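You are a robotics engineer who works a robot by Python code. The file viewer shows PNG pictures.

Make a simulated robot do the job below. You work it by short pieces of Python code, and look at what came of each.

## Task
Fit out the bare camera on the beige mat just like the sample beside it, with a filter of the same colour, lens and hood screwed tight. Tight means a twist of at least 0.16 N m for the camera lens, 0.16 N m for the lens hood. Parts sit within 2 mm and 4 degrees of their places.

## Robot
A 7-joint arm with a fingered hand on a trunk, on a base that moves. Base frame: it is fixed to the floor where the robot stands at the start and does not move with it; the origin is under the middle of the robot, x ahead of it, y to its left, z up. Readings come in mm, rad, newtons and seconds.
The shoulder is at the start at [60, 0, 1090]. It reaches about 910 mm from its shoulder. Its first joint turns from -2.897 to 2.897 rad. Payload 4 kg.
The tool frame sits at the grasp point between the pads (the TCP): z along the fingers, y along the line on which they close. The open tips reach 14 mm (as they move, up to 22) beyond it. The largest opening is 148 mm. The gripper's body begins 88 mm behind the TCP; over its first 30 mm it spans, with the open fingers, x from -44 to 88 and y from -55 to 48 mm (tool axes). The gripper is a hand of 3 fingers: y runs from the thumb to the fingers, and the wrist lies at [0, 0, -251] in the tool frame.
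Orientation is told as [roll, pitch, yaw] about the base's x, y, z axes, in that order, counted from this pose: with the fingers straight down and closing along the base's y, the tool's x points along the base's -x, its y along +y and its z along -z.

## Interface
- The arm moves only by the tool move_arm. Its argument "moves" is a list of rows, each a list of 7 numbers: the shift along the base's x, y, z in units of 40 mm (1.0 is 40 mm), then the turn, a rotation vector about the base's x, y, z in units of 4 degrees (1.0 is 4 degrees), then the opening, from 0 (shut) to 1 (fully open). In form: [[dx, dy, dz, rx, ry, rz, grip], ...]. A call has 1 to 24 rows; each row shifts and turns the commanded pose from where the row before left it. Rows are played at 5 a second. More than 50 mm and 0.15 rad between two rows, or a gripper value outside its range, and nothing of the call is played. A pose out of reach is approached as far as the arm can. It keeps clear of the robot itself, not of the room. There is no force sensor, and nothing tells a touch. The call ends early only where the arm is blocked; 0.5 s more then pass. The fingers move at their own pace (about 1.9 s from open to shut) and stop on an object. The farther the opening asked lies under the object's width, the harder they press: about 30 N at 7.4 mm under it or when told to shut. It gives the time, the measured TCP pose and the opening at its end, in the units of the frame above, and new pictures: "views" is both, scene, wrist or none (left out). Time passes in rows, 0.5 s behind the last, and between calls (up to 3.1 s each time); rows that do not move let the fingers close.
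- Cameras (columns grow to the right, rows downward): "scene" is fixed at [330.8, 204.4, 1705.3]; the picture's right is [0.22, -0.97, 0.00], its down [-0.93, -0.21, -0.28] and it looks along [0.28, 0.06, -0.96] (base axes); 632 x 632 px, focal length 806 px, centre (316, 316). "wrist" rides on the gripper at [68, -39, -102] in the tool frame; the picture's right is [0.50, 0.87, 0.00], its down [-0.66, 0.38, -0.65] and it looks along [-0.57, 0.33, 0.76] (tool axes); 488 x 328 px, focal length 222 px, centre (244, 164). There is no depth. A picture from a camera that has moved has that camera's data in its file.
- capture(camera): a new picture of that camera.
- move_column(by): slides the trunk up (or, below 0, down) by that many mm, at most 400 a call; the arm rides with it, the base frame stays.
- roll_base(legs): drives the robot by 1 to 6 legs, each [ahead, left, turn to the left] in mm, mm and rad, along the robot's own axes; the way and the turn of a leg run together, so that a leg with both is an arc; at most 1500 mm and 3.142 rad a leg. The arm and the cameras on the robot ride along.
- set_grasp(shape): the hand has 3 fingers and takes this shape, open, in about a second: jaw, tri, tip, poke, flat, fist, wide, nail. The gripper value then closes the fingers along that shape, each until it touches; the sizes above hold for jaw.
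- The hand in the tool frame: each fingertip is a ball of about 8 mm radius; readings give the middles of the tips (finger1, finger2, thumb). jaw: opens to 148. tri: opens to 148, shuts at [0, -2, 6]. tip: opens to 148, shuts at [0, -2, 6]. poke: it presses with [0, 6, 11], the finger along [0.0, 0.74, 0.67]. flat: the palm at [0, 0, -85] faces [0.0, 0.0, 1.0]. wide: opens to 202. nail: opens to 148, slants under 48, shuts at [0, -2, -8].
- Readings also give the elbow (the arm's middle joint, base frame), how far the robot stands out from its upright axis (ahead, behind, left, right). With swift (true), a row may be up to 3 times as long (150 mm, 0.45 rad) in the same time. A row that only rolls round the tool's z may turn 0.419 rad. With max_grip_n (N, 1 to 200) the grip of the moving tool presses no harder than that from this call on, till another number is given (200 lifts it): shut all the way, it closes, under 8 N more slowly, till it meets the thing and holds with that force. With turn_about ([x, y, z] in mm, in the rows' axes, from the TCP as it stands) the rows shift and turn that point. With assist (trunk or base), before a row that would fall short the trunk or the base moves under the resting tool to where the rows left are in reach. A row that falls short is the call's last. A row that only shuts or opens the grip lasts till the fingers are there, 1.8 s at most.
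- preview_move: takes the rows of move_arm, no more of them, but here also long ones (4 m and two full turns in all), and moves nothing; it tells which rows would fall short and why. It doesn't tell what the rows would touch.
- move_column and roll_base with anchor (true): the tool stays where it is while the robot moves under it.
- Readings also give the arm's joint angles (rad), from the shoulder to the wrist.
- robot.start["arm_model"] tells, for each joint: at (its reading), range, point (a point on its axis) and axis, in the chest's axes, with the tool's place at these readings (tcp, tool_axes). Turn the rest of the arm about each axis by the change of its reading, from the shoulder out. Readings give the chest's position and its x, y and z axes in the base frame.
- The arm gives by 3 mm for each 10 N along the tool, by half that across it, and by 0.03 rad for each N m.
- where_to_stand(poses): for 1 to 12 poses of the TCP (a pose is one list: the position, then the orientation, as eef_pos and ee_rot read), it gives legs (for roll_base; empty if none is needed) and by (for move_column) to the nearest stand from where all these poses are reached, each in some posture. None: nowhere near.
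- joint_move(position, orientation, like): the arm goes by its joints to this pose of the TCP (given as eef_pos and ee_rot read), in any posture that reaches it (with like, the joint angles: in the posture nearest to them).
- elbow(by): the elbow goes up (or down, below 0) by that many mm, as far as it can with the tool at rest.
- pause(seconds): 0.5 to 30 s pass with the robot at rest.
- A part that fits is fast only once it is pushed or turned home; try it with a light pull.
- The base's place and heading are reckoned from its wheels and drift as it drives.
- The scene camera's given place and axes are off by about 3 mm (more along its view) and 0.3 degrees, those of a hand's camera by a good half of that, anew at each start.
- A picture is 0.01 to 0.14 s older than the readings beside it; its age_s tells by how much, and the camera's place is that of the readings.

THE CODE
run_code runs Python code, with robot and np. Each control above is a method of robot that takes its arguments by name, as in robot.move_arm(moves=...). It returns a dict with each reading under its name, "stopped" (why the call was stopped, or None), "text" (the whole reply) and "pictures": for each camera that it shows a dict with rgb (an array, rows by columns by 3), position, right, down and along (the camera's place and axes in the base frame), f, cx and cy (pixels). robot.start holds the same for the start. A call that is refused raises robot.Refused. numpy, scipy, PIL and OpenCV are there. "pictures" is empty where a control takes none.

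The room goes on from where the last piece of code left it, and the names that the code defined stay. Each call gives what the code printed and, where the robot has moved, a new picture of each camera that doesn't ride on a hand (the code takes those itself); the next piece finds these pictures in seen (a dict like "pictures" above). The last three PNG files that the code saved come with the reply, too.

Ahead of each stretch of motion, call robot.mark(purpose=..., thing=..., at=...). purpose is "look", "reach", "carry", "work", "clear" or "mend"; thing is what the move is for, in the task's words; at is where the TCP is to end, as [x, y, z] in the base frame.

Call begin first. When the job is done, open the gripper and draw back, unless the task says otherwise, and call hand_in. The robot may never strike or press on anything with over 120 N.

Request:
begin()

```text
The code runs in /workdir/runs/start0.
t: 0.0
eef_pos: [425.1, 41.6, 1144.3]
ee_rot: [0.001, 0.002, 0.001]
finger_gap: 147.8
shape: jaw
fingertips: [[70.7, 40.6, 6.6], [-70.2, 40.9, 5.5], [-0.3, -82.2, 6.1]]
joint angles: [-0.138, 0.021, -0.021, 1.754, 0.0, 1.368, -1.456]
elbow: [99.8, 2.5, 1423.6]
trunk travel left (down, up): [-525.0, 65.0]
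robot x, y, heading: [0.5, -2.7, 0.001]
stands out: [508.0, 285.0, 338.0, 261.0]
chest position: [0.0, 1.3, 1089.6]
chest axes: [[1.0, 0.0, 0.0], [0.0, 1.0, -0.0001], [0.0, 0.0001, 1.0]]
at 0 s; pictures: scene
```

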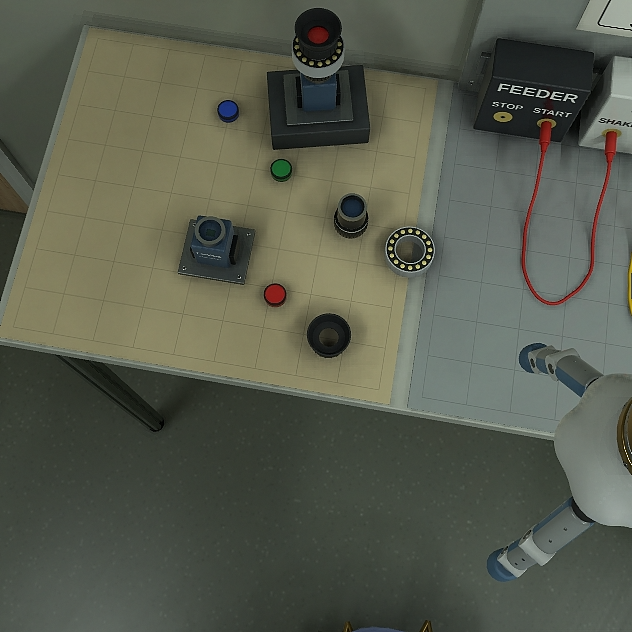

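```python
from PIL import Image
import cv2, json
s=robot.start
for k,v in s.items():
    if k!='pictures': print(k, v)
for c,p in s['pictures'].items():
    print(c,{k:(v if k!='rgb' else v.shape) for k,v in p.items()})
sc=s['pictures']['scene']
im=Image.fromarray(sc['rgb'])
im.crop((160,0,460,190)).resize((1500,950),Image.BICUBIC).save('a.png')
im.crop((160,170,460,380)).resize((1500,1050),Image.BICUBIC).save('b.png')
r=robot.capture(camera='wrist')
print(r.keys())
w=r['pictures']['wrist']
print({k:(v if k!='rgb' else v.shape) for k,v in w.items()})
Image.fromarray(w['rgb']).resize((976,656),Image.BICUBIC).save('w.png')
```

```text
stopped None
text t: 0.0
eef_pos: [425.1, 41.6, 1144.3]
ee_rot: [0.001, 0.002, 0.001]
finger_gap: 147.8
shape: jaw
fingertips: [[70.7, 40.6, 6.6], [-70.2, 40.9, 5.5], [-0.3, -82.2, 6.1]]
joint angles: [-0.138, 0.021, -0.021, 1.754, 0.0, 1.368, -1.456]
elbow: [99.8, 2.5, 1423.6]
trunk travel left (down, up): [-525.0, 65.0]
robot x, y, heading: [0.5, -2.7, 0.001]
stands out: [508.0, 285.0, 338.0, 261.0]
chest position: [0.0, 1.3, 1089.6]
chest axes: [[1.0, 0.0, 0.0], [0.0, 1.0, -0.0001], [0.0, 0.0001, 1.0]]
t 0.0
eef_pos [425.1, 41.6, 1144.3]
ee_rot [0.001, 0.002, 0.001]
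finger_gap 147.8
shape jaw
fingertips [[70.7, 40.6, 6.6], [-70.2, 40.9, 5.5], [-0.3, -82.2, 6.1]]
joint angles [-0.138, 0.021, -0.021, 1.754, 0.0, 1.368, -1.456]
elbow [99.8, 2.5, 1423.6]
trunk travel left (down, up) [-525.0, 65.0]
robot x, y, heading [0.5, -2.7, 0.001]
stands out [508.0, 285.0, 338.0, 261.0]
chest position [0.0, 1.3, 1089.6]
chest axes [[1.0, 0.0, 0.0], [0.0, 1.0, -0.0001], [0.0, 0.0001, 1.0]]
arm_model {'at': [-0.13718, 0.02059, -0.02147, 1.75318, 0.00035, 1.36781, -1.45526], 'range': [[-2.86234, 2.86234], [-1.46608, 2.05949], [-2.56563, 2.56563], [0.03491, 2.56563], [-2.86234, 2.86234], [-2.00713, 2.00713], [-3.00197, 3.00197]], 'point': [[60.0, -0.1, -161.7], [60.0, -0.1, 0.2], [62.0, 0.2, 101.2], [103.1, 5.1, 336.0], [211.1, 17.6, 350.9], [425.0, 42.5, 306.5], [425.1, 42.5, 236.5]], 'axis': [[0.0, 0.0001, -1.0], [-0.1368, 0.9906, 0.0001], [0.0204, 0.0027, 0.9998], [-0.1155, 0.9933, -0.0004], [0.9729, 0.113, -0.2016], [-0.1154, 0.9933, 0.0], [0.0, 0.0, -1.0]], 'slides': [False, False, False, False, False, False, False], 'tcp': [425.1, 42.5, 55.9], 'tool_axes': [[-1.0, -0.0001, 0.0], [-0.0001, 1.0, 0.0], [0.0, 0.0, -1.0]]}
scene {'position': array([ 330.8,  204.4, 1705.3]), 'right': array([ 0.2223, -0.975 ,  0.    ]), 'down': array([-0.9346, -0.2131, -0.2847]), 'along': array([ 0.2776,  0.0633, -0.9586]), 'f': 805.7, 'cx': 316.0, 'cy': 316.0, 'age_s': 0.043, 'rgb': (632, 632, 3)}
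wrist {'position': array([ 357.3,    1.4, 1247.6]), 'right': array([-4.995e-01,  8.663e-01, -4.000e-04]), 'down': array([0.6558, 0.3785, 0.6533]), 'along': array([ 0.5661,  0.3261, -0.7571]), 'f': 221.5, 'cx': 244.0, 'cy': 164.0, 'age_s': 0.036, 'rgb': (328, 488, 3)}
dict_keys(['stopped', 'text', 'taken', 'pictures'])
{'position': array([ 357.3,    1.4, 1247.6]), 'right': array([-4.995e-01,  8.663e-01, -4.000e-04]), 'down': array([0.6558, 0.3785, 0.6533]), 'along': array([ 0.5661,  0.3261, -0.7571]), 'f': 221.5, 'cx': 244.0, 'cy': 164.0, 'age_s': 0.036, 'rgb': (328, 488, 3)}
at 0 s; pictures: a.png, b.png, w.png
```

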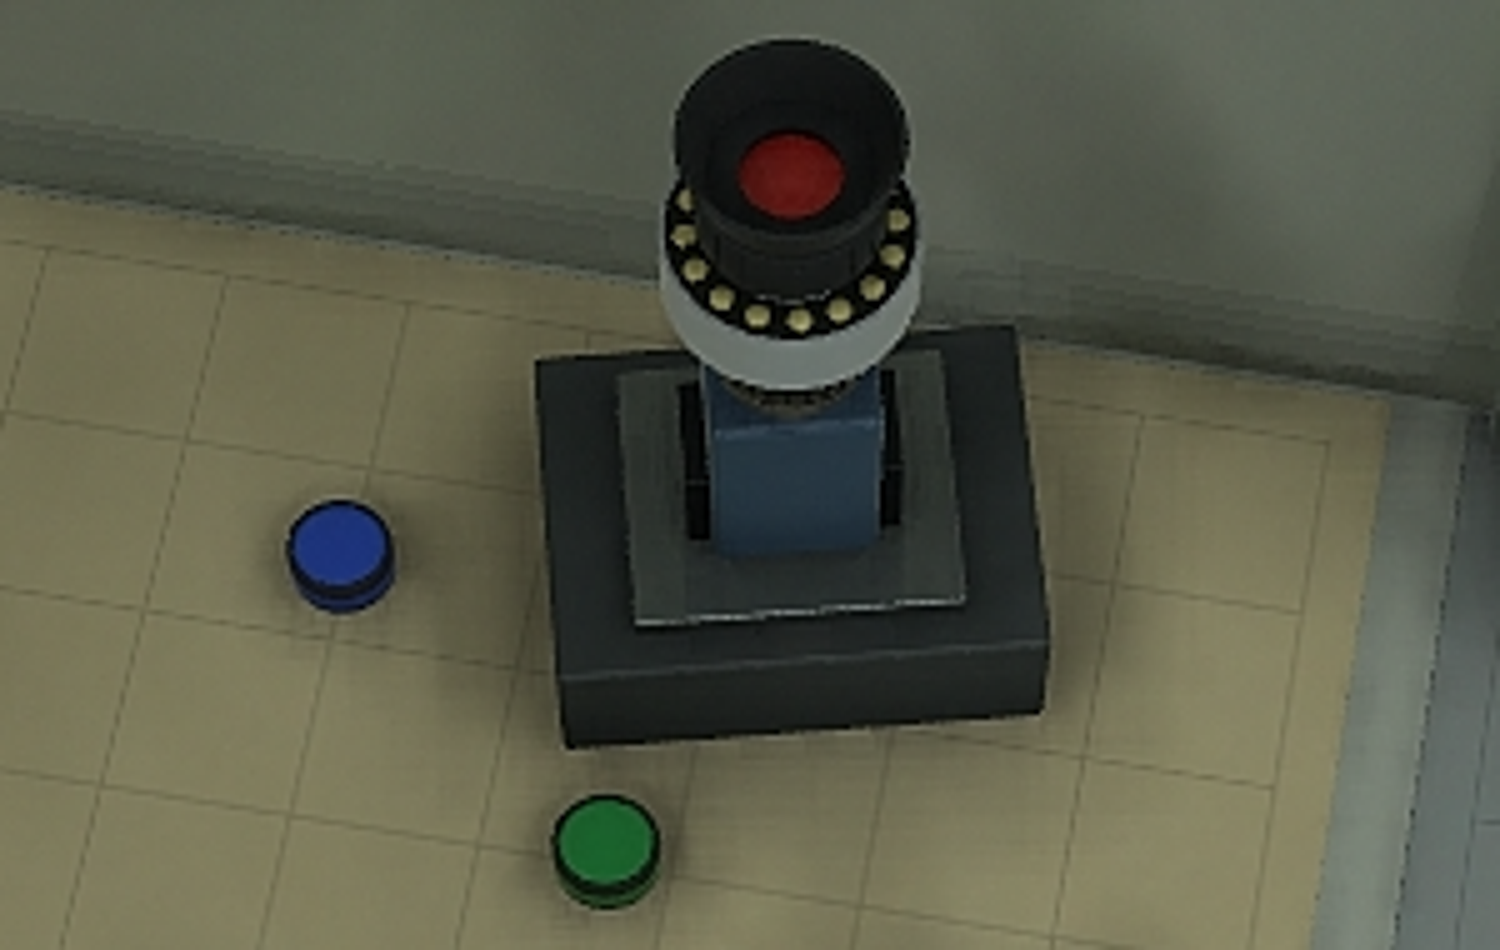

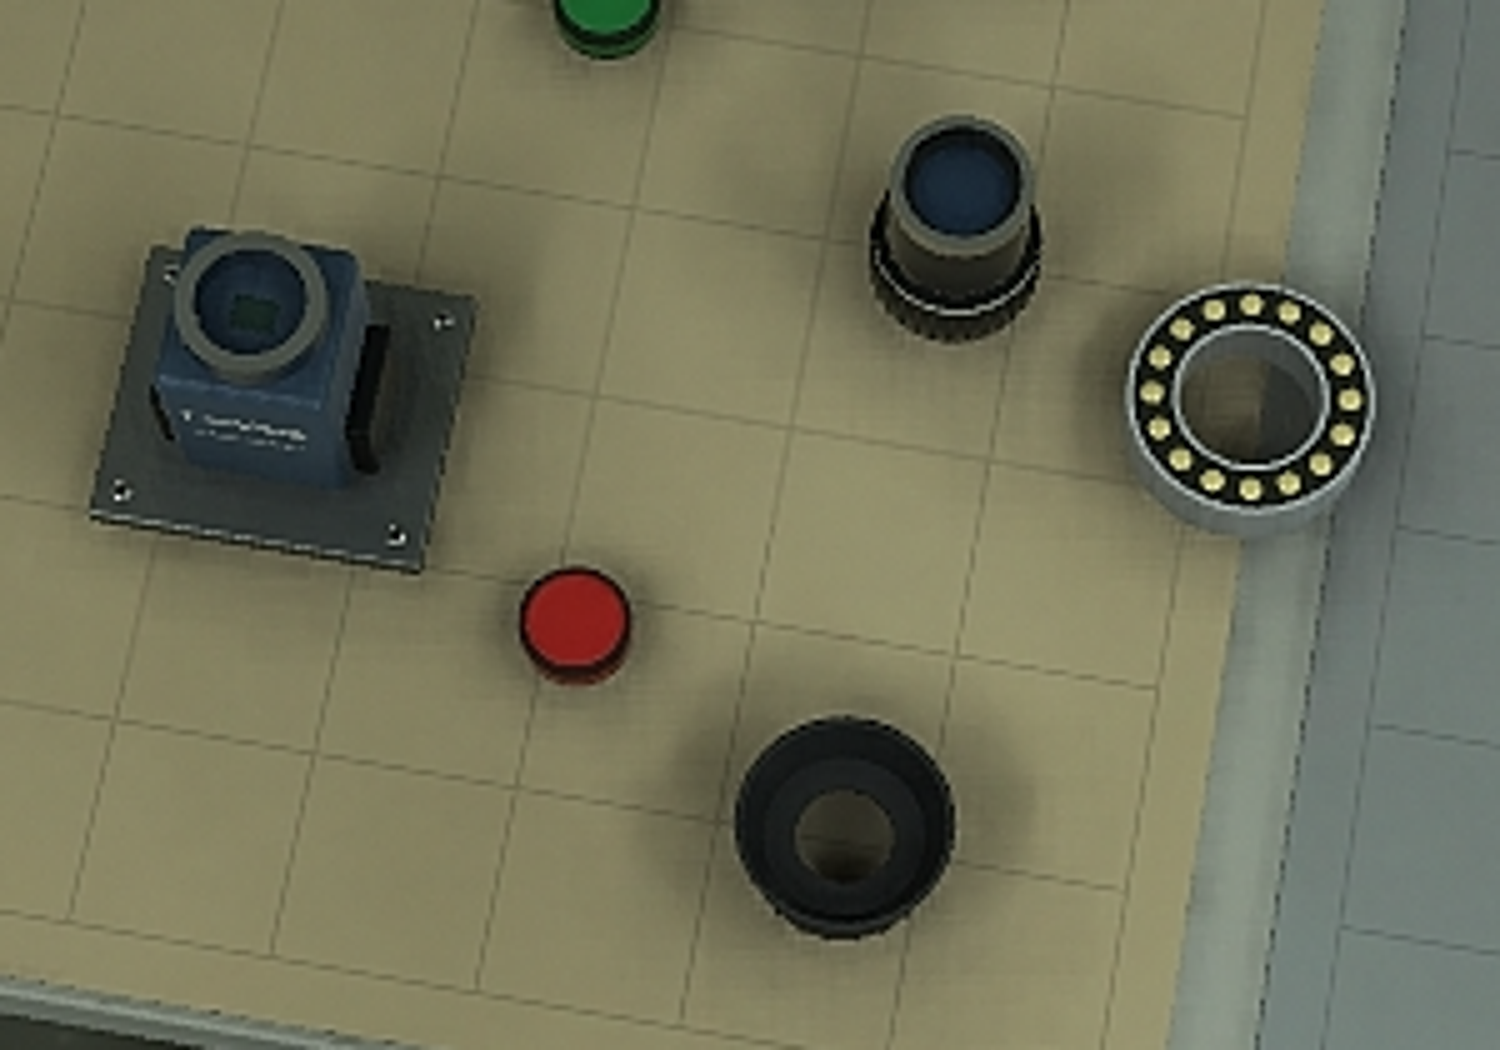

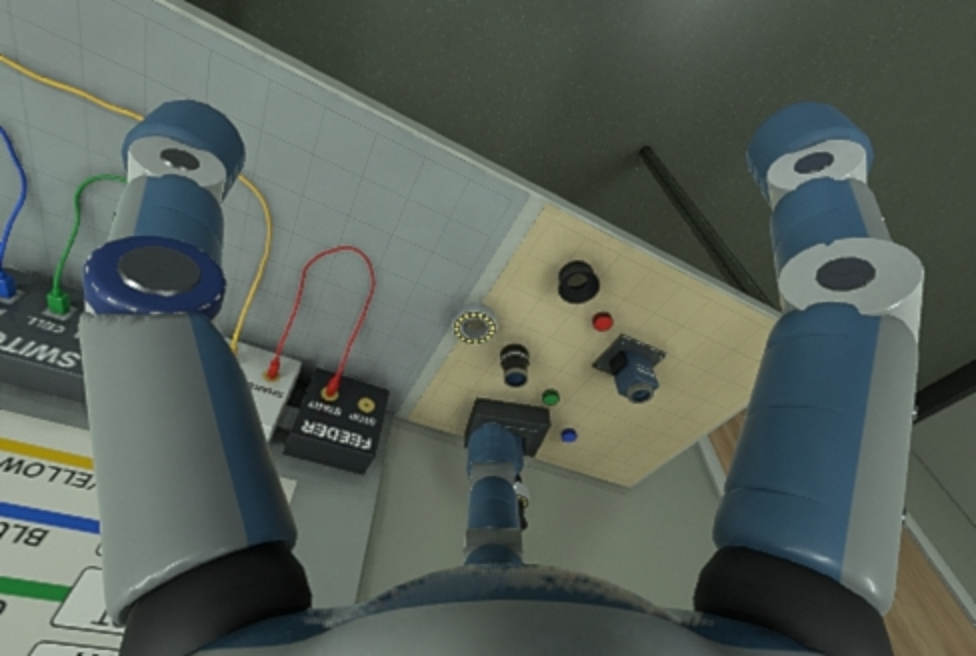

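```python
from scipy.spatial.transform import Rotation as Rot
from scipy.optimize import least_squares
from PIL import ImageDraw
def ray(p,u,v):
    d=np.array(p['along'])+np.array(p['right'])*(u-p['cx'])/p['f']+np.array(p['down'])*(v-p['cy'])/p['f']
    return np.array(p['position'],float), d/np.linalg.norm(d)
def proj(p,X):
    d=np.asarray(X,float)-p['position']
    z=d@p['along']
    return np.stack([p['cx']+p['f']*(d@p['right'])/z, p['cy']+p['f']*(d@p['down'])/z],-1)
def onz(p,u,v,z):
    o,d=ray(p,u,v); return o+d*(z-o[2])/d[2]
def tri(obs):
    A=np.zeros((3,3));b=np.zeros(3)
    for p,u,v in obs:
        o,d=ray(p,u,v);M=np.eye(3)-np.outer(d,d);A+=M;b+=M@o
    X=np.linalg.solve(A,b)
    return X,[np.round(proj(p,X)-[u,v],2) for p,u,v in obs]
def avg(cam,n=6):
    ps=[robot.capture(camera=cam)['pictures'][cam] for i in range(n)]
    p=dict(ps[0]); p['rgb']=np.mean([q['rgb'].astype(float) for q in ps],0)
    print('noise',np.std(ps[0]['rgb'].astype(float)-ps[-1]['rgb']))
    return p
def crop(p,box,k,name,gam=1.0,grid=10,pts=None):
    a=np.clip(p['rgb'].astype(float),0,255)/255
    a=(a**gam*255).astype(np.uint8)
    x0,y0,x1,y1=box
    im=Image.fromarray(a).crop(box).resize(((x1-x0)*k,(y1-y0)*k),Image.BICUBIC)
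    d=ImageDraw.Draw(im)
    if grid:
        for x in range((x0//grid+1)*grid,x1,grid):
            d.line([((x-x0)*k,0),((x-x0)*k,8)],fill=(255,255,0)); d.text(((x-x0)*k+2,8),str(x),fill=(255,255,0))
        for y in range((y0//grid+1)*grid,y1,grid):
            d.line([(0,(y-y0)*k),(8,(y-y0)*k)],fill=(255,255,0)); d.text((10,(y-y0)*k-5),str(y),fill=(255,255,0))
    if pts is not None:
        for q in pts:
            x=(q[0]-x0)*k;y=(q[1]-y0)*k
            d.ellipse([x-1,y-1,x+1,y+1],fill=(255,0,255))
    if name: im.save(name)
    return im
S0=avg('scene');W0=avg('wrist')
crop(W0,(215,115,345,235),10,'w.png',0.7)
crop(S0,(255,0,385,160),8,'a.png',0.6)
crop(S0,(170,185,445,365),6,'b.png',0.6)
```

```text
noise 1.1154921142817504
noise 4.672788771705703
at 0 s; pictures: w.png, a.png, b.png
```

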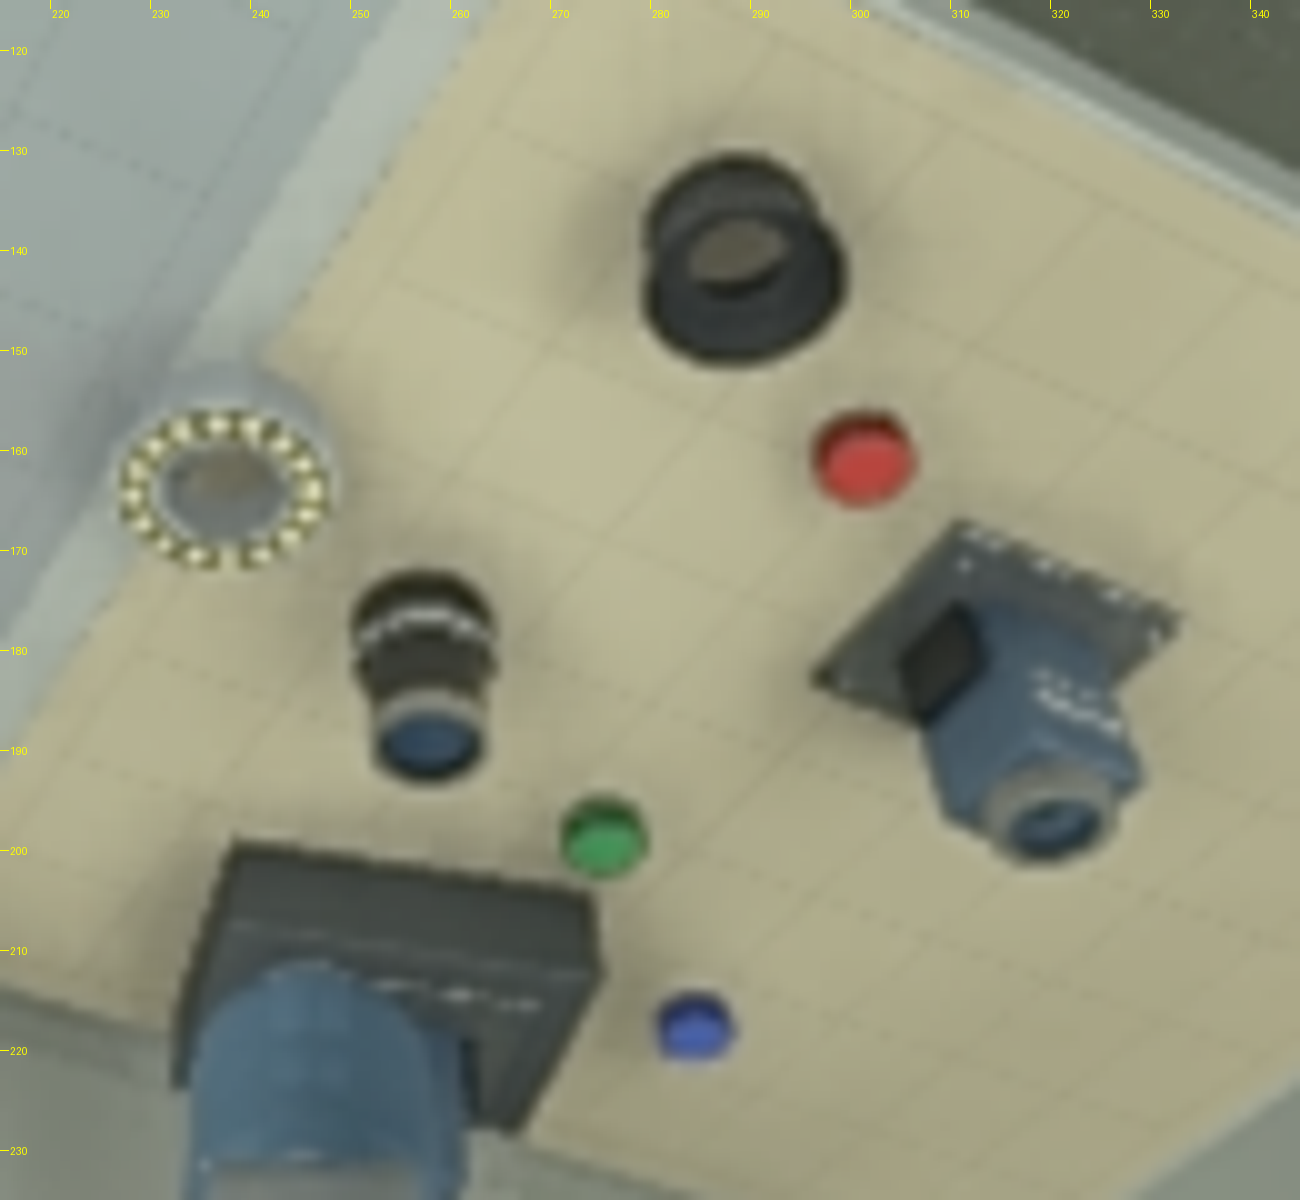

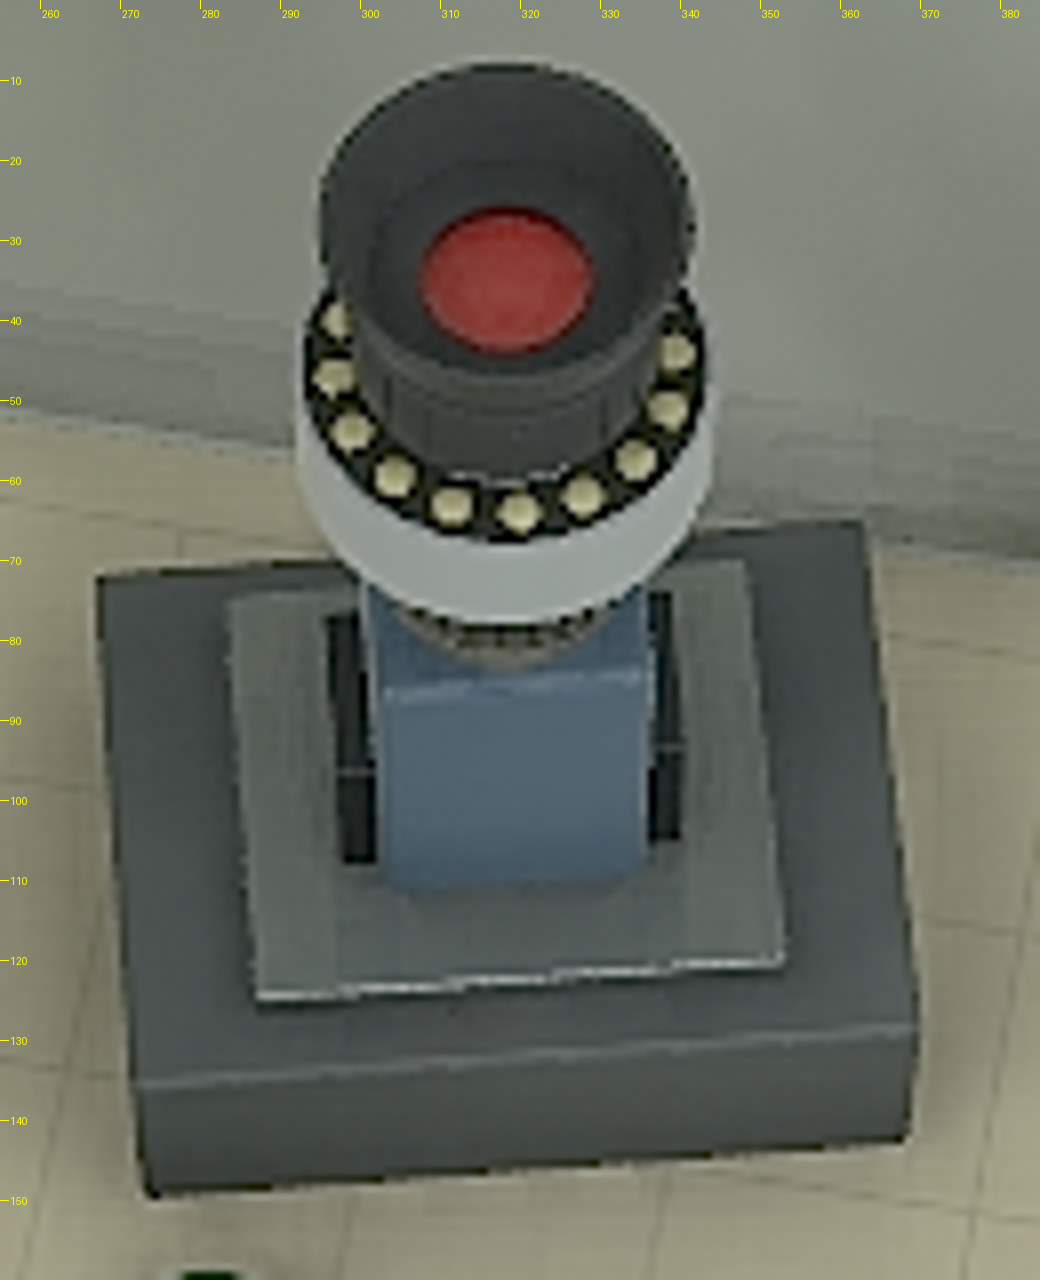

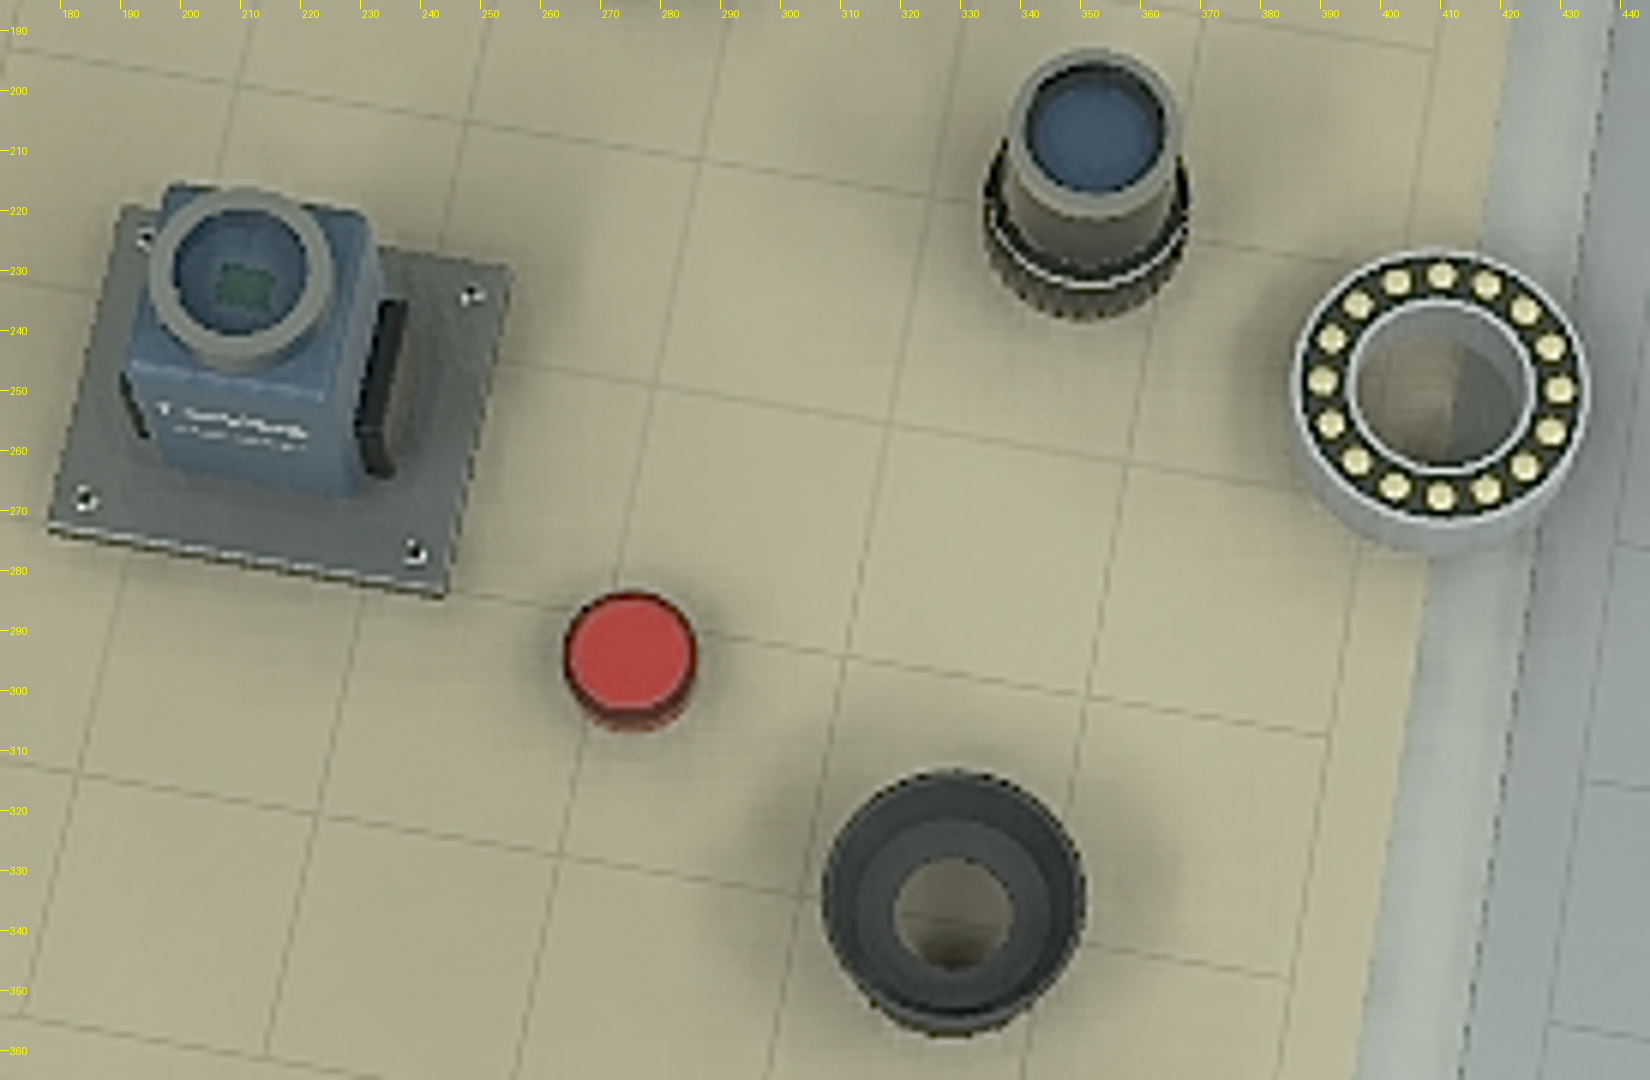

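```python
F={'red':((275,293.7),(301.3,161.3)),'ring':((410.2,249.3),(237.4,164)),'lens':((352.5,206.3),(257.8,189)),
'mount':((210.2,230.1),(320.3,197.2)),'hood':((329,334.5),(289.3,143.8)),
'pFR':((244,283.5),(310.8,167)),'pFL':((178,272.5),(333.3,176.5)),'pBR':((255.3,229.5),(296.2,183)),
'pedFL':((273.3,149.8),(274.3,204.5)),'pedFR':((368.5,142.5),(238.3,199.3)),'pedFLtop':((271.8,135.5),(275.3,212.3)),
'green':((281.2,168.2),(275.3,199.3)),'blue':((228,109),(284.5,218.3)),'matcorner':((391,404),(272,104))}
for k,(a,b) in F.items():
    X,e=tri([(S0,*a),(W0,*b)]); print(k,np.round(X,1),e, 'mm/px',round((X-S0['position'])@S0['along']/S0['f'],3))
crop(S0,(0,0,632,632),2,'a.png',0.7,grid=50)
crop(W0,(0,0,488,328),3,'w.png',0.7,grid=50)
```

```text
red [606.8 317.3 804.2] [array([-0.47,  0.64]), array([-0.3 ,  0.23])] mm/px 1.176
ring [693.8 173.8 811.1] [array([-1.02,  0.85]), array([-0.53,  0.29])] mm/px 1.187
lens [717.9 250.2 844.6] [array([-0.87,  0.78]), array([-0.44,  0.26])] mm/px 1.161
mount [645.8 399.1 862.6] [array([-0.52,  0.68]), array([-0.31,  0.22])] mm/px 1.126
hood [566.9 243.6 825.3] [array([-0.36,  0.49]), array([-0.24,  0.2 ])] mm/px 1.131
pFR [612.9 357.  798.3] [array([-0.4 ,  0.56]), array([-0.25,  0.2 ])] mm/px 1.188
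pFL [609.5 437.6 796.5] [array([-0.31,  0.46]), array([-0.2 ,  0.16])] mm/px 1.196
pBR [681.9 361.  799.1] [array([-0.88,  1.08]), array([-0.49,  0.34])] mm/px 1.211
pedFL [794.  364.8 796.6] [array([ 0.06, -0.08]), array([0.04, 0.  ])] mm/px 1.253
pedFR [828.3 251.2 798.6] [array([-0.71,  0.54]), array([-0.31,  0.17])] mm/px 1.254
pedFLtop [797.5 366.7 824.5] [array([-0.41,  0.38]), array([-0.18,  0.13])] mm/px 1.221
green [768.4 349.  801.2] [array([-0.49,  0.48]), array([-0.23,  0.15])] mm/px 1.238
blue [834.9 434.4 799.6] [array([-0.38,  0.36]), array([-0.16,  0.12])] mm/px 1.269
matcorner [509.4 158.1 808.6] [array([ 0.39, -0.64]), array([ 0.31, -0.25])] mm/px 1.125
at 0 s; pictures: a.png, w.png
```

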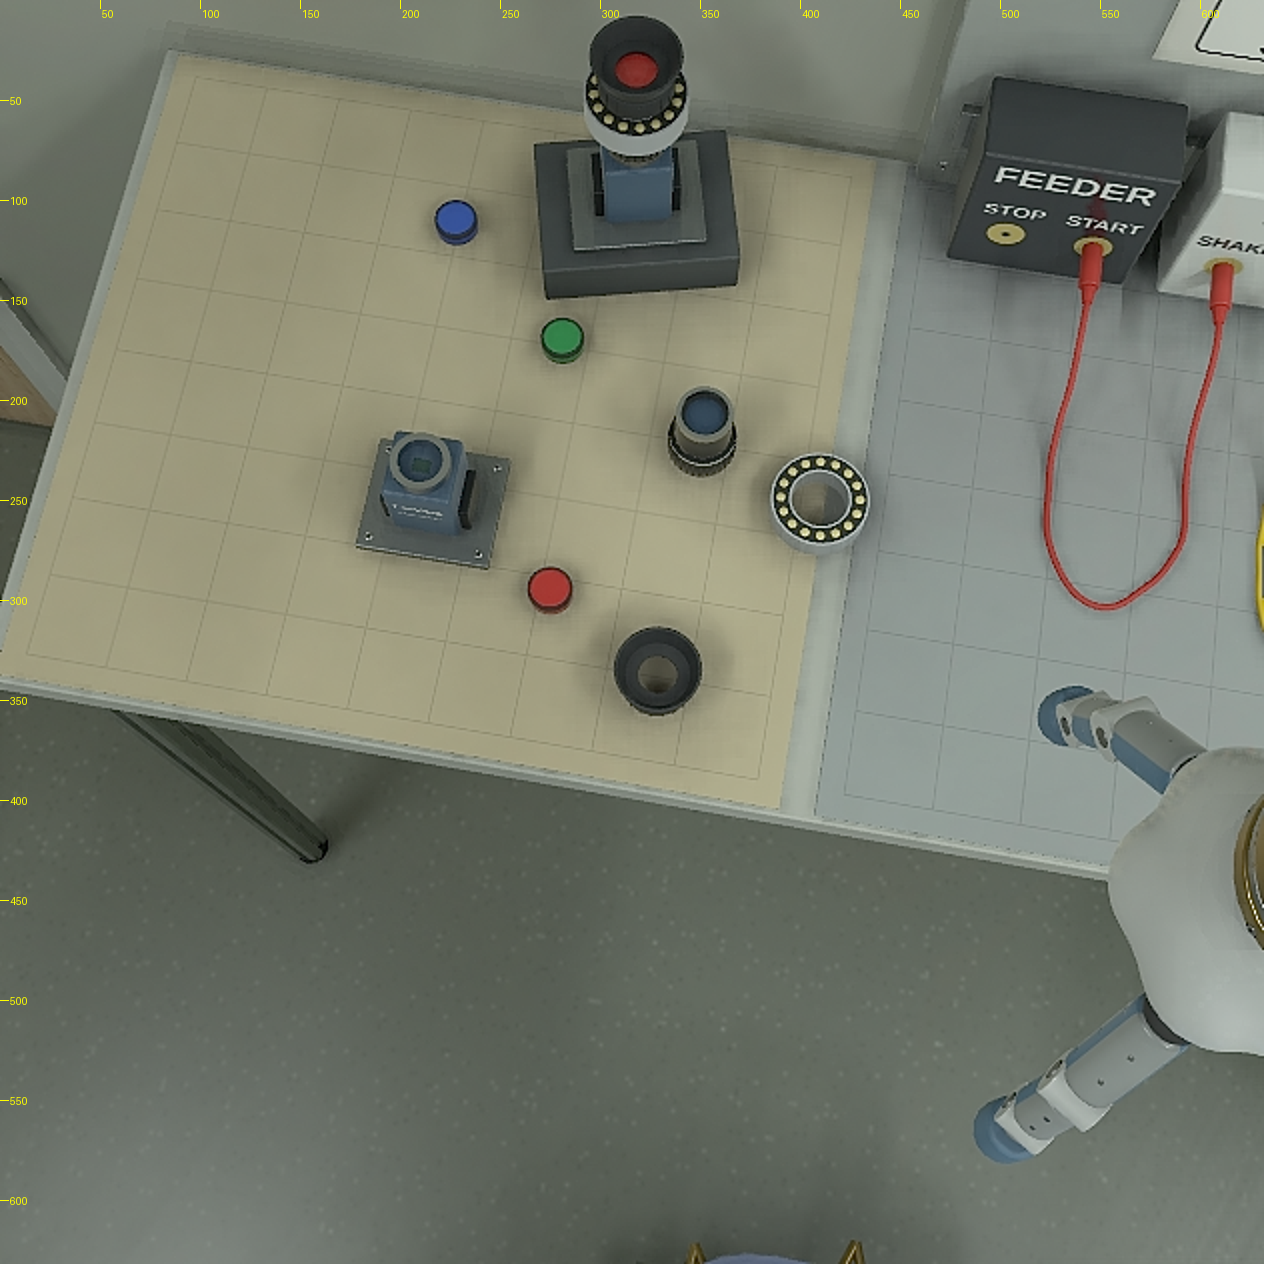

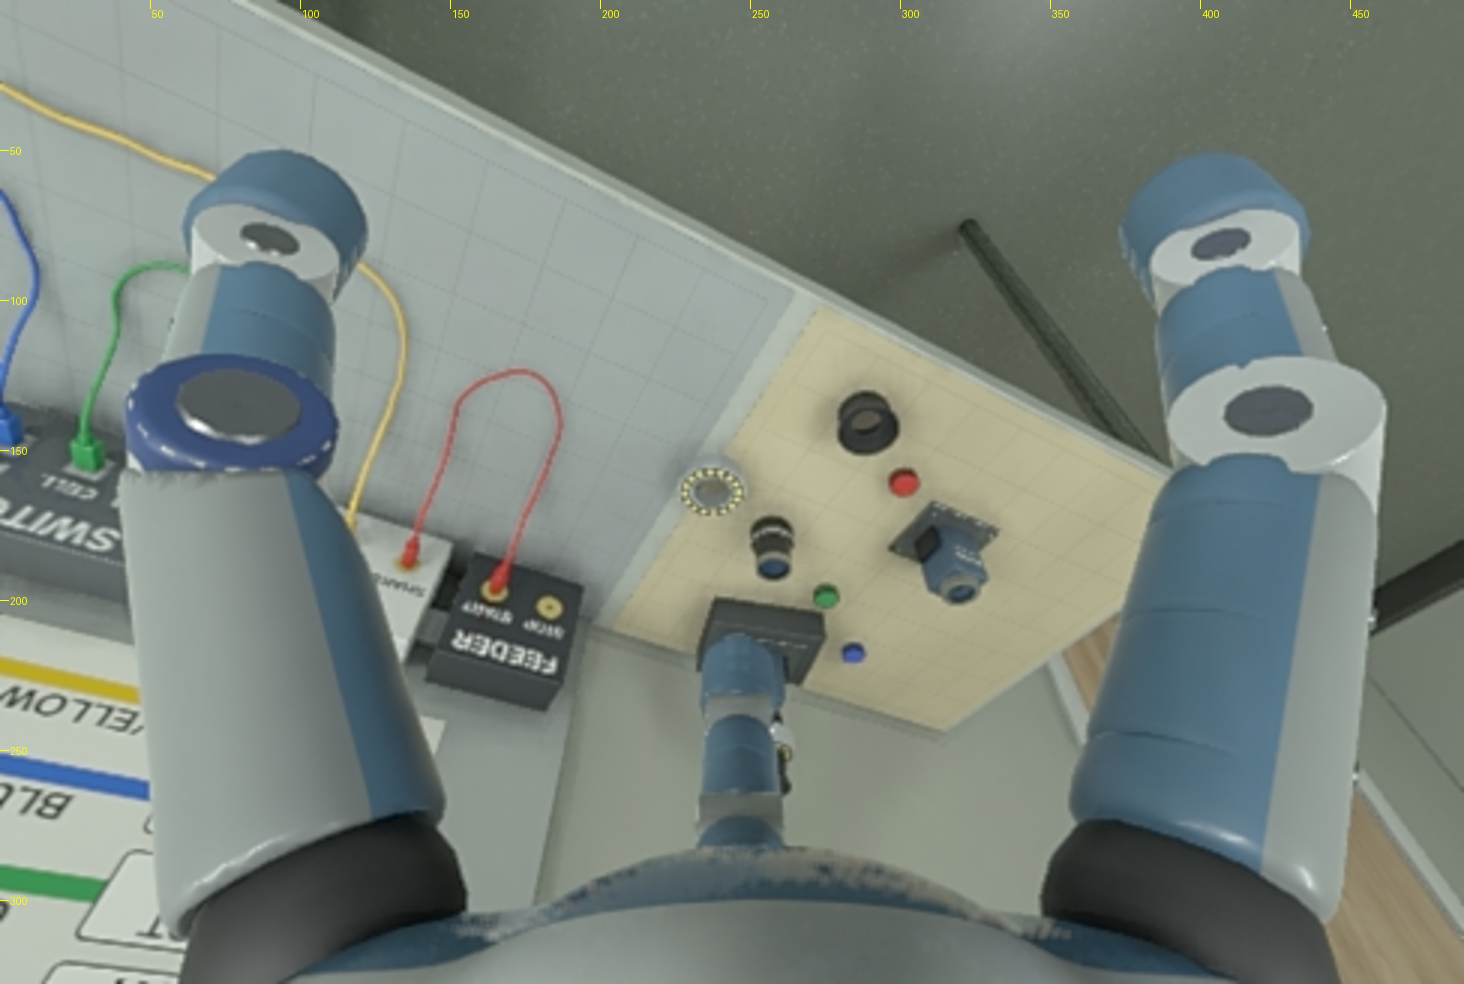

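```python
from scipy.ndimage import map_coordinates, gaussian_filter
# rectify the mat
def rect(p,z,x0,x1,y0,y1,res=0.5):
    xs=np.arange(x1,x0,-res);ys=np.arange(y1,y0,-res)
    X,Y=np.meshgrid(xs,ys,indexing='ij')
    uv=proj(p,np.stack([X,Y,np.full_like(X,z)],-1))
    out=np.stack([map_coordinates(p['rgb'][...,c].astype(float),[uv[...,1]-.5,uv[...,0]-.5],order=3) for c in range(3)],-1)
    return out,xs,ys
R,xs,ys=rect(S0,793,480,960,130,680)
Image.fromarray(np.clip(R*1.3,0,255).astype(np.uint8)).save('a.png')
# grid intersections by eye from the enlarged pictures
G={'a':(391.3,307.7),'b':(351.3,301),'c':(310.8,294.2),'d':(385.5,348.5),'e':(263.3,327.3),'f':(222.8,320.5),'g':(182.8,313.5),'h':(279,249.2),'i':(286.7,211.5),'j':(247.7,205.3),'k':(209,199),'l':(358.2,262),'m':(408.7,193.3)}
for k,v in G.items(): print(k,np.round(onz(S0,*v,793),1))
poses=[[718,250,815,0,0,1.3],[694,174,810,0,0,0],[607,317,812,0,0,0],[567,244,820,0,0,1.3],[646,399,880,0,0,1.4],[646,399,980,0,0,1.4],[718,250,930,0,0,1.3]]
print(robot.where_to_stand(poses=poses))
```

```text
a [624.8 179.9 793. ]
b [622.4 227.9 793. ]
c [620.  276.7 793. ]
d [574.4 176.8 793. ]
e [567.7 322.  793. ]
f [565.2 370.6 793. ]
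g [563.  418.9 793. ]
h [667.3 327.1 793. ]
i [717.6 329.5 793. ]
j [714.9 378.3 793. ]
k [712.5 426.9 793. ]
l [672.5 230.1 793. ]
m [774.9 188.  793. ]
{'stopped': None, 'text': 'legs: [[150.0, 150.0, 0.0]]\nby: 0.0', 'legs': [[150.0, 150.0, 0.0]], 'by': 0.0, 'pictures': {}}
at 0 s; pictures: scene, a.png
```

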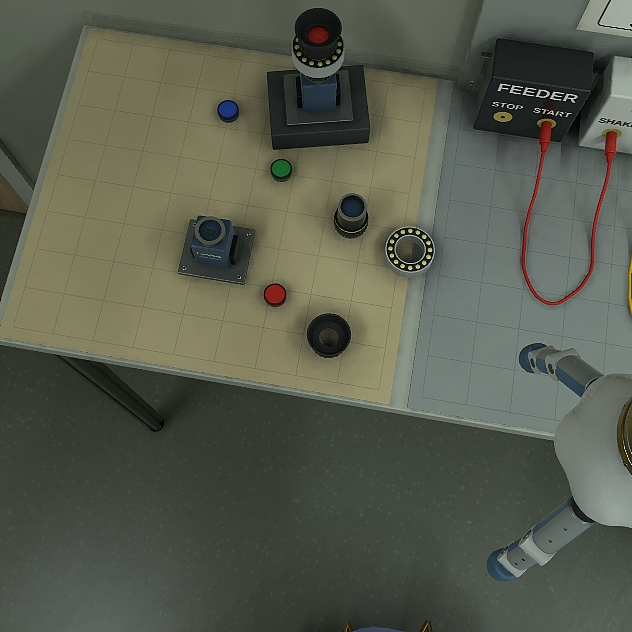

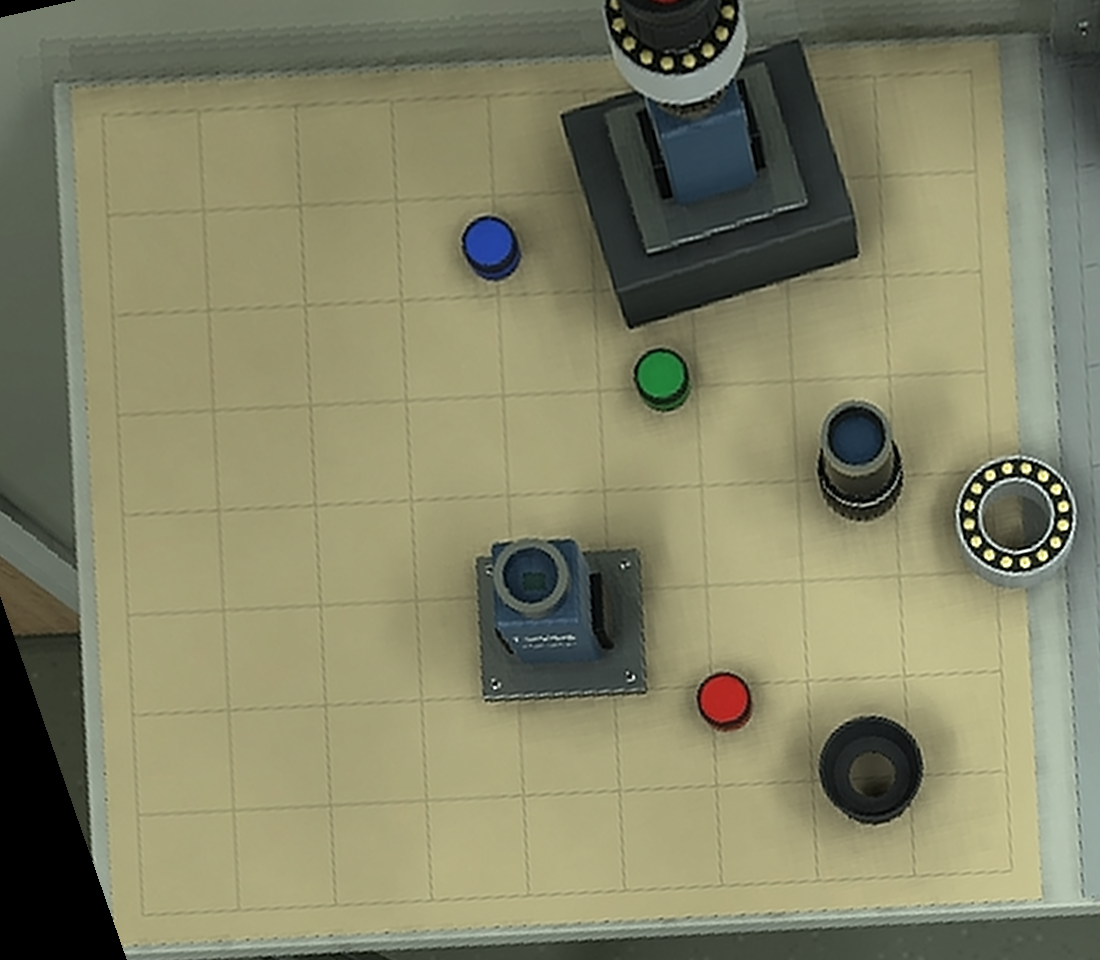

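```python
robot.mark(purpose="reach",thing="camera lens",at=[545,302,1144])
r=robot.roll_base(legs=[[120,260,0]])
print(r['text'])
print({k:(v if k!='rgb' else v.shape) for k,v in r['pictures']['scene'].items()})
S1=avg('scene');W1=avg('wrist',10)
print({k:(v if k!='rgb' else v.shape) for k,v in W1.items()})
crop(W1,(0,0,488,328),3,'w.png',0.7,grid=50)
```

```text
t: 2.0
eef_pos: [541.3, 308.0, 1145.4]
ee_rot: [0.001, 0.002, 0.003]
finger_gap: 147.8
shape: jaw
fingertips: [[70.7, 40.6, 6.6], [-70.2, 40.9, 5.5], [-0.3, -82.2, 6.1]]
joint angles: [-0.138, 0.021, -0.021, 1.752, 0.0, 1.368, -1.456]
elbow: [219.4, 269.4, 1425.5]
trunk travel left (down, up): [-525.0, 65.0]
robot x, y, heading: [119.4, 265.1, -0.001]
stands out: [508.0, 331.0, 338.0, 308.0]
chest position: [116.2, 262.9, 1090.1]
chest axes: [[1.0, 0.002, 0.0], [-0.002, 1.0, 0.0003], [0.0, -0.0003, 1.0]]
{'position': array([ 330.8,  204.5, 1705.3]), 'right': array([ 0.2223, -0.975 ,  0.    ]), 'down': array([-0.9346, -0.2131, -0.2847]), 'along': array([ 0.2776,  0.0633, -0.9586]), 'f': 805.7, 'cx': 316.0, 'cy': 316.0, 'age_s': 0.085, 'rgb': (632, 632, 3)}
noise 1.1136801466907145
noise 1.1943903159728793
{'position': array([ 474.2,  265.7, 1248.5]), 'right': array([-0.5016,  0.8651, -0.0012]), 'down': array([0.6548, 0.3805, 0.653 ]), 'along': array([ 0.5654,  0.3267, -0.7573]), 'f': 221.5, 'cx': 244.0, 'cy': 164.0, 'age_s': 0.045, 'rgb': (328, 488, 3)}
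at 2 s; pictures: scene, w.png
```

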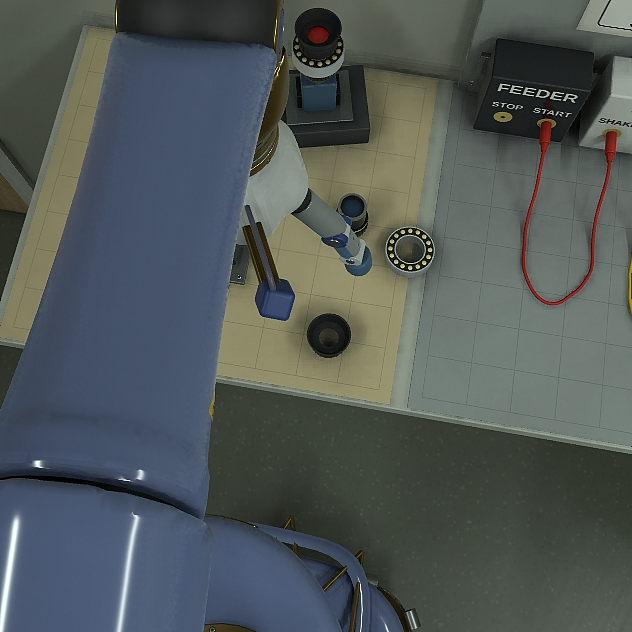

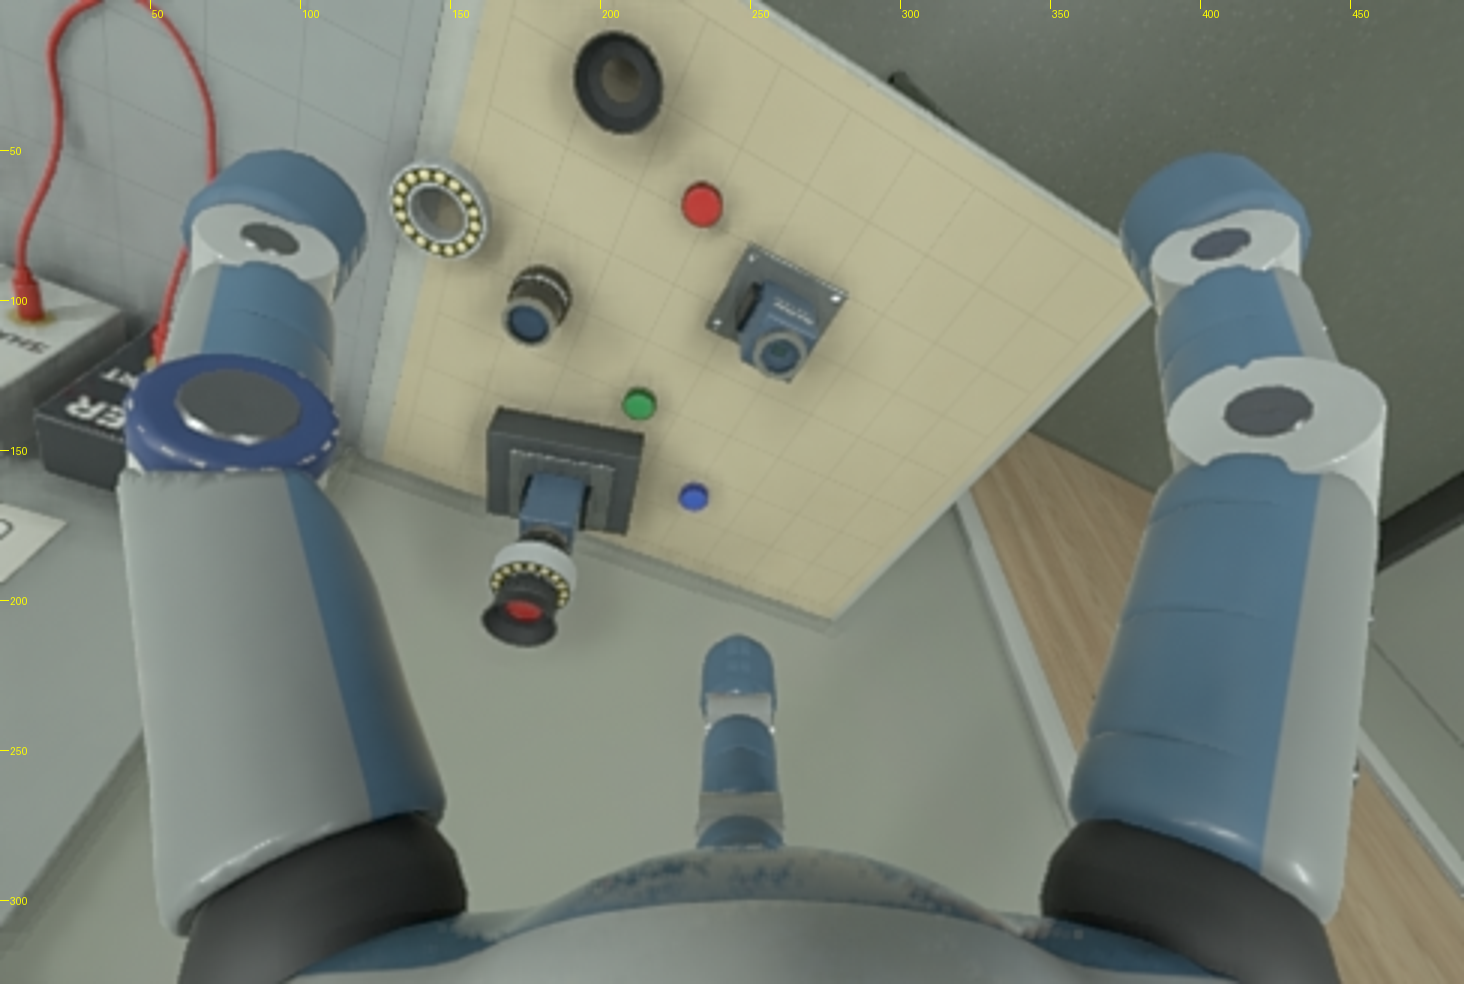

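```python
CMD={'p':np.array([541.8,306.0,1146.0]),'yaw':0.0,'g':1.0}
LOG=[]
def rows_to(wps,vmax=44.,wmax=0.14,ease=True,n=None):
    """wps: list of (x,y,z,yaw,gap_mm); smooth path from the commanded pose"""
    P=np.array([[*CMD['p'],CMD['yaw'],CMD['g']*148]]+[list(w) for w in wps],float)
    seg=np.maximum(np.linalg.norm(np.diff(P[:,:3],axis=0),axis=1)/vmax,np.abs(np.diff(P[:,3]))/wmax)
    seg=np.maximum(seg,1e-6)
    s=np.r_[0,np.cumsum(seg)];T=s[-1]
    if n is None: n=int(np.ceil(T+(2 if ease and T>1 else 0)))
    n=max(n,1)
    wts=np.ones(n)
    if ease and n>=3:
        wts[0]=wts[-1]=0.35
        if n>=5: wts[1]=wts[-2]=0.75
    t=np.r_[0,np.cumsum(wts)]/wts.sum()*T
    Q=np.stack([np.interp(t,s,P[:,i]) for i in range(5)],1)
    D=np.diff(Q,axis=0)
    return [[d[0]/40,d[1]/40,d[2]/40,0,0,np.degrees(d[3])/4,float(np.clip(q[4]/148,0,1))] for d,q in zip(D,Q[1:])]
def play(rows,**kw):
    rows=[[float(x) for x in r] for r in rows]
    r=robot.move_arm(moves=rows,**kw)
    a=np.array(rows)
    CMD['p']=CMD['p']+a[:,:3].sum(0)*40;CMD['yaw']+=np.radians(a[:,5].sum()*4);CMD['g']=a[-1,6]
    LOG.append((dict(CMD),{k:v for k,v in r.items() if k!='pictures'}))
    print('t',r['t'],'stopped',r['stopped'],'| cmd',np.round(CMD['p'],1),round(CMD['yaw'],3),'gap',round(CMD['g']*148,1))
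    print('  pos',r['eef_pos'],'d',np.round(np.array(r['eef_pos'])-CMD['p'],1),'rot',r['ee_rot'],'gap',r['finger_gap'],'tips',r['fingertips'])
    print('  q',r['joint angles'],'chest',r['chest position'])
    if r['stopped']: print(r['text'])
    return r
robot.mark(purpose="reach",thing="camera lens",at=[716,250,930])
rows=rows_to([(690,258,1010,0.8,90),(716,250,930,1.1,72)])
print(len(rows)); print(robot.preview_move(moves=rows)['text'])
r=play(rows)
W2=avg('wrist',10)
print({k:(v if k!='rgb' else v.shape) for k,v in W2.items()})
crop(W2,(0,0,488,328),3,'w.png',0.7,grid=50)
```

```text
10
every row is in reach
fingertips at the last pose, as now bent (base frame): [[647.0, 206.0, 924.0], [712.0, 333.0, 924.0], [789.0, 214.0, 924.0]]
t 4.5 stopped None | cmd [716. 250. 930.] 1.1 gap 72.0
  pos [716.3, 250.8, 930.6] d [0.3 0.8 0.6] rot [0.0, 0.002, 1.103] gap 62.6 tips [[30.4, 17.3, 4.7], [-30.5, 18.6, 4.8], [-0.1, -38.6, 5.0]]
  q [0.093, 0.707, 0.105, 1.429, -0.08, 1.012, -2.642] chest [116.1, 263.0, 1090.1]
noise 2.8609234845914546
{'position': array([ 720.1,  170.8, 1032.4]), 'right': array([-0.9983, -0.0572,  0.0015]), 'down': array([-0.0422,  0.7548,  0.6545]), 'along': array([-0.0386,  0.6535, -0.756 ]), 'f': 221.5, 'cx': 244.0, 'cy': 164.0, 'age_s': 0.042, 'rgb': (328, 488, 3)}
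at 5 s; pictures: scene, w.png
```

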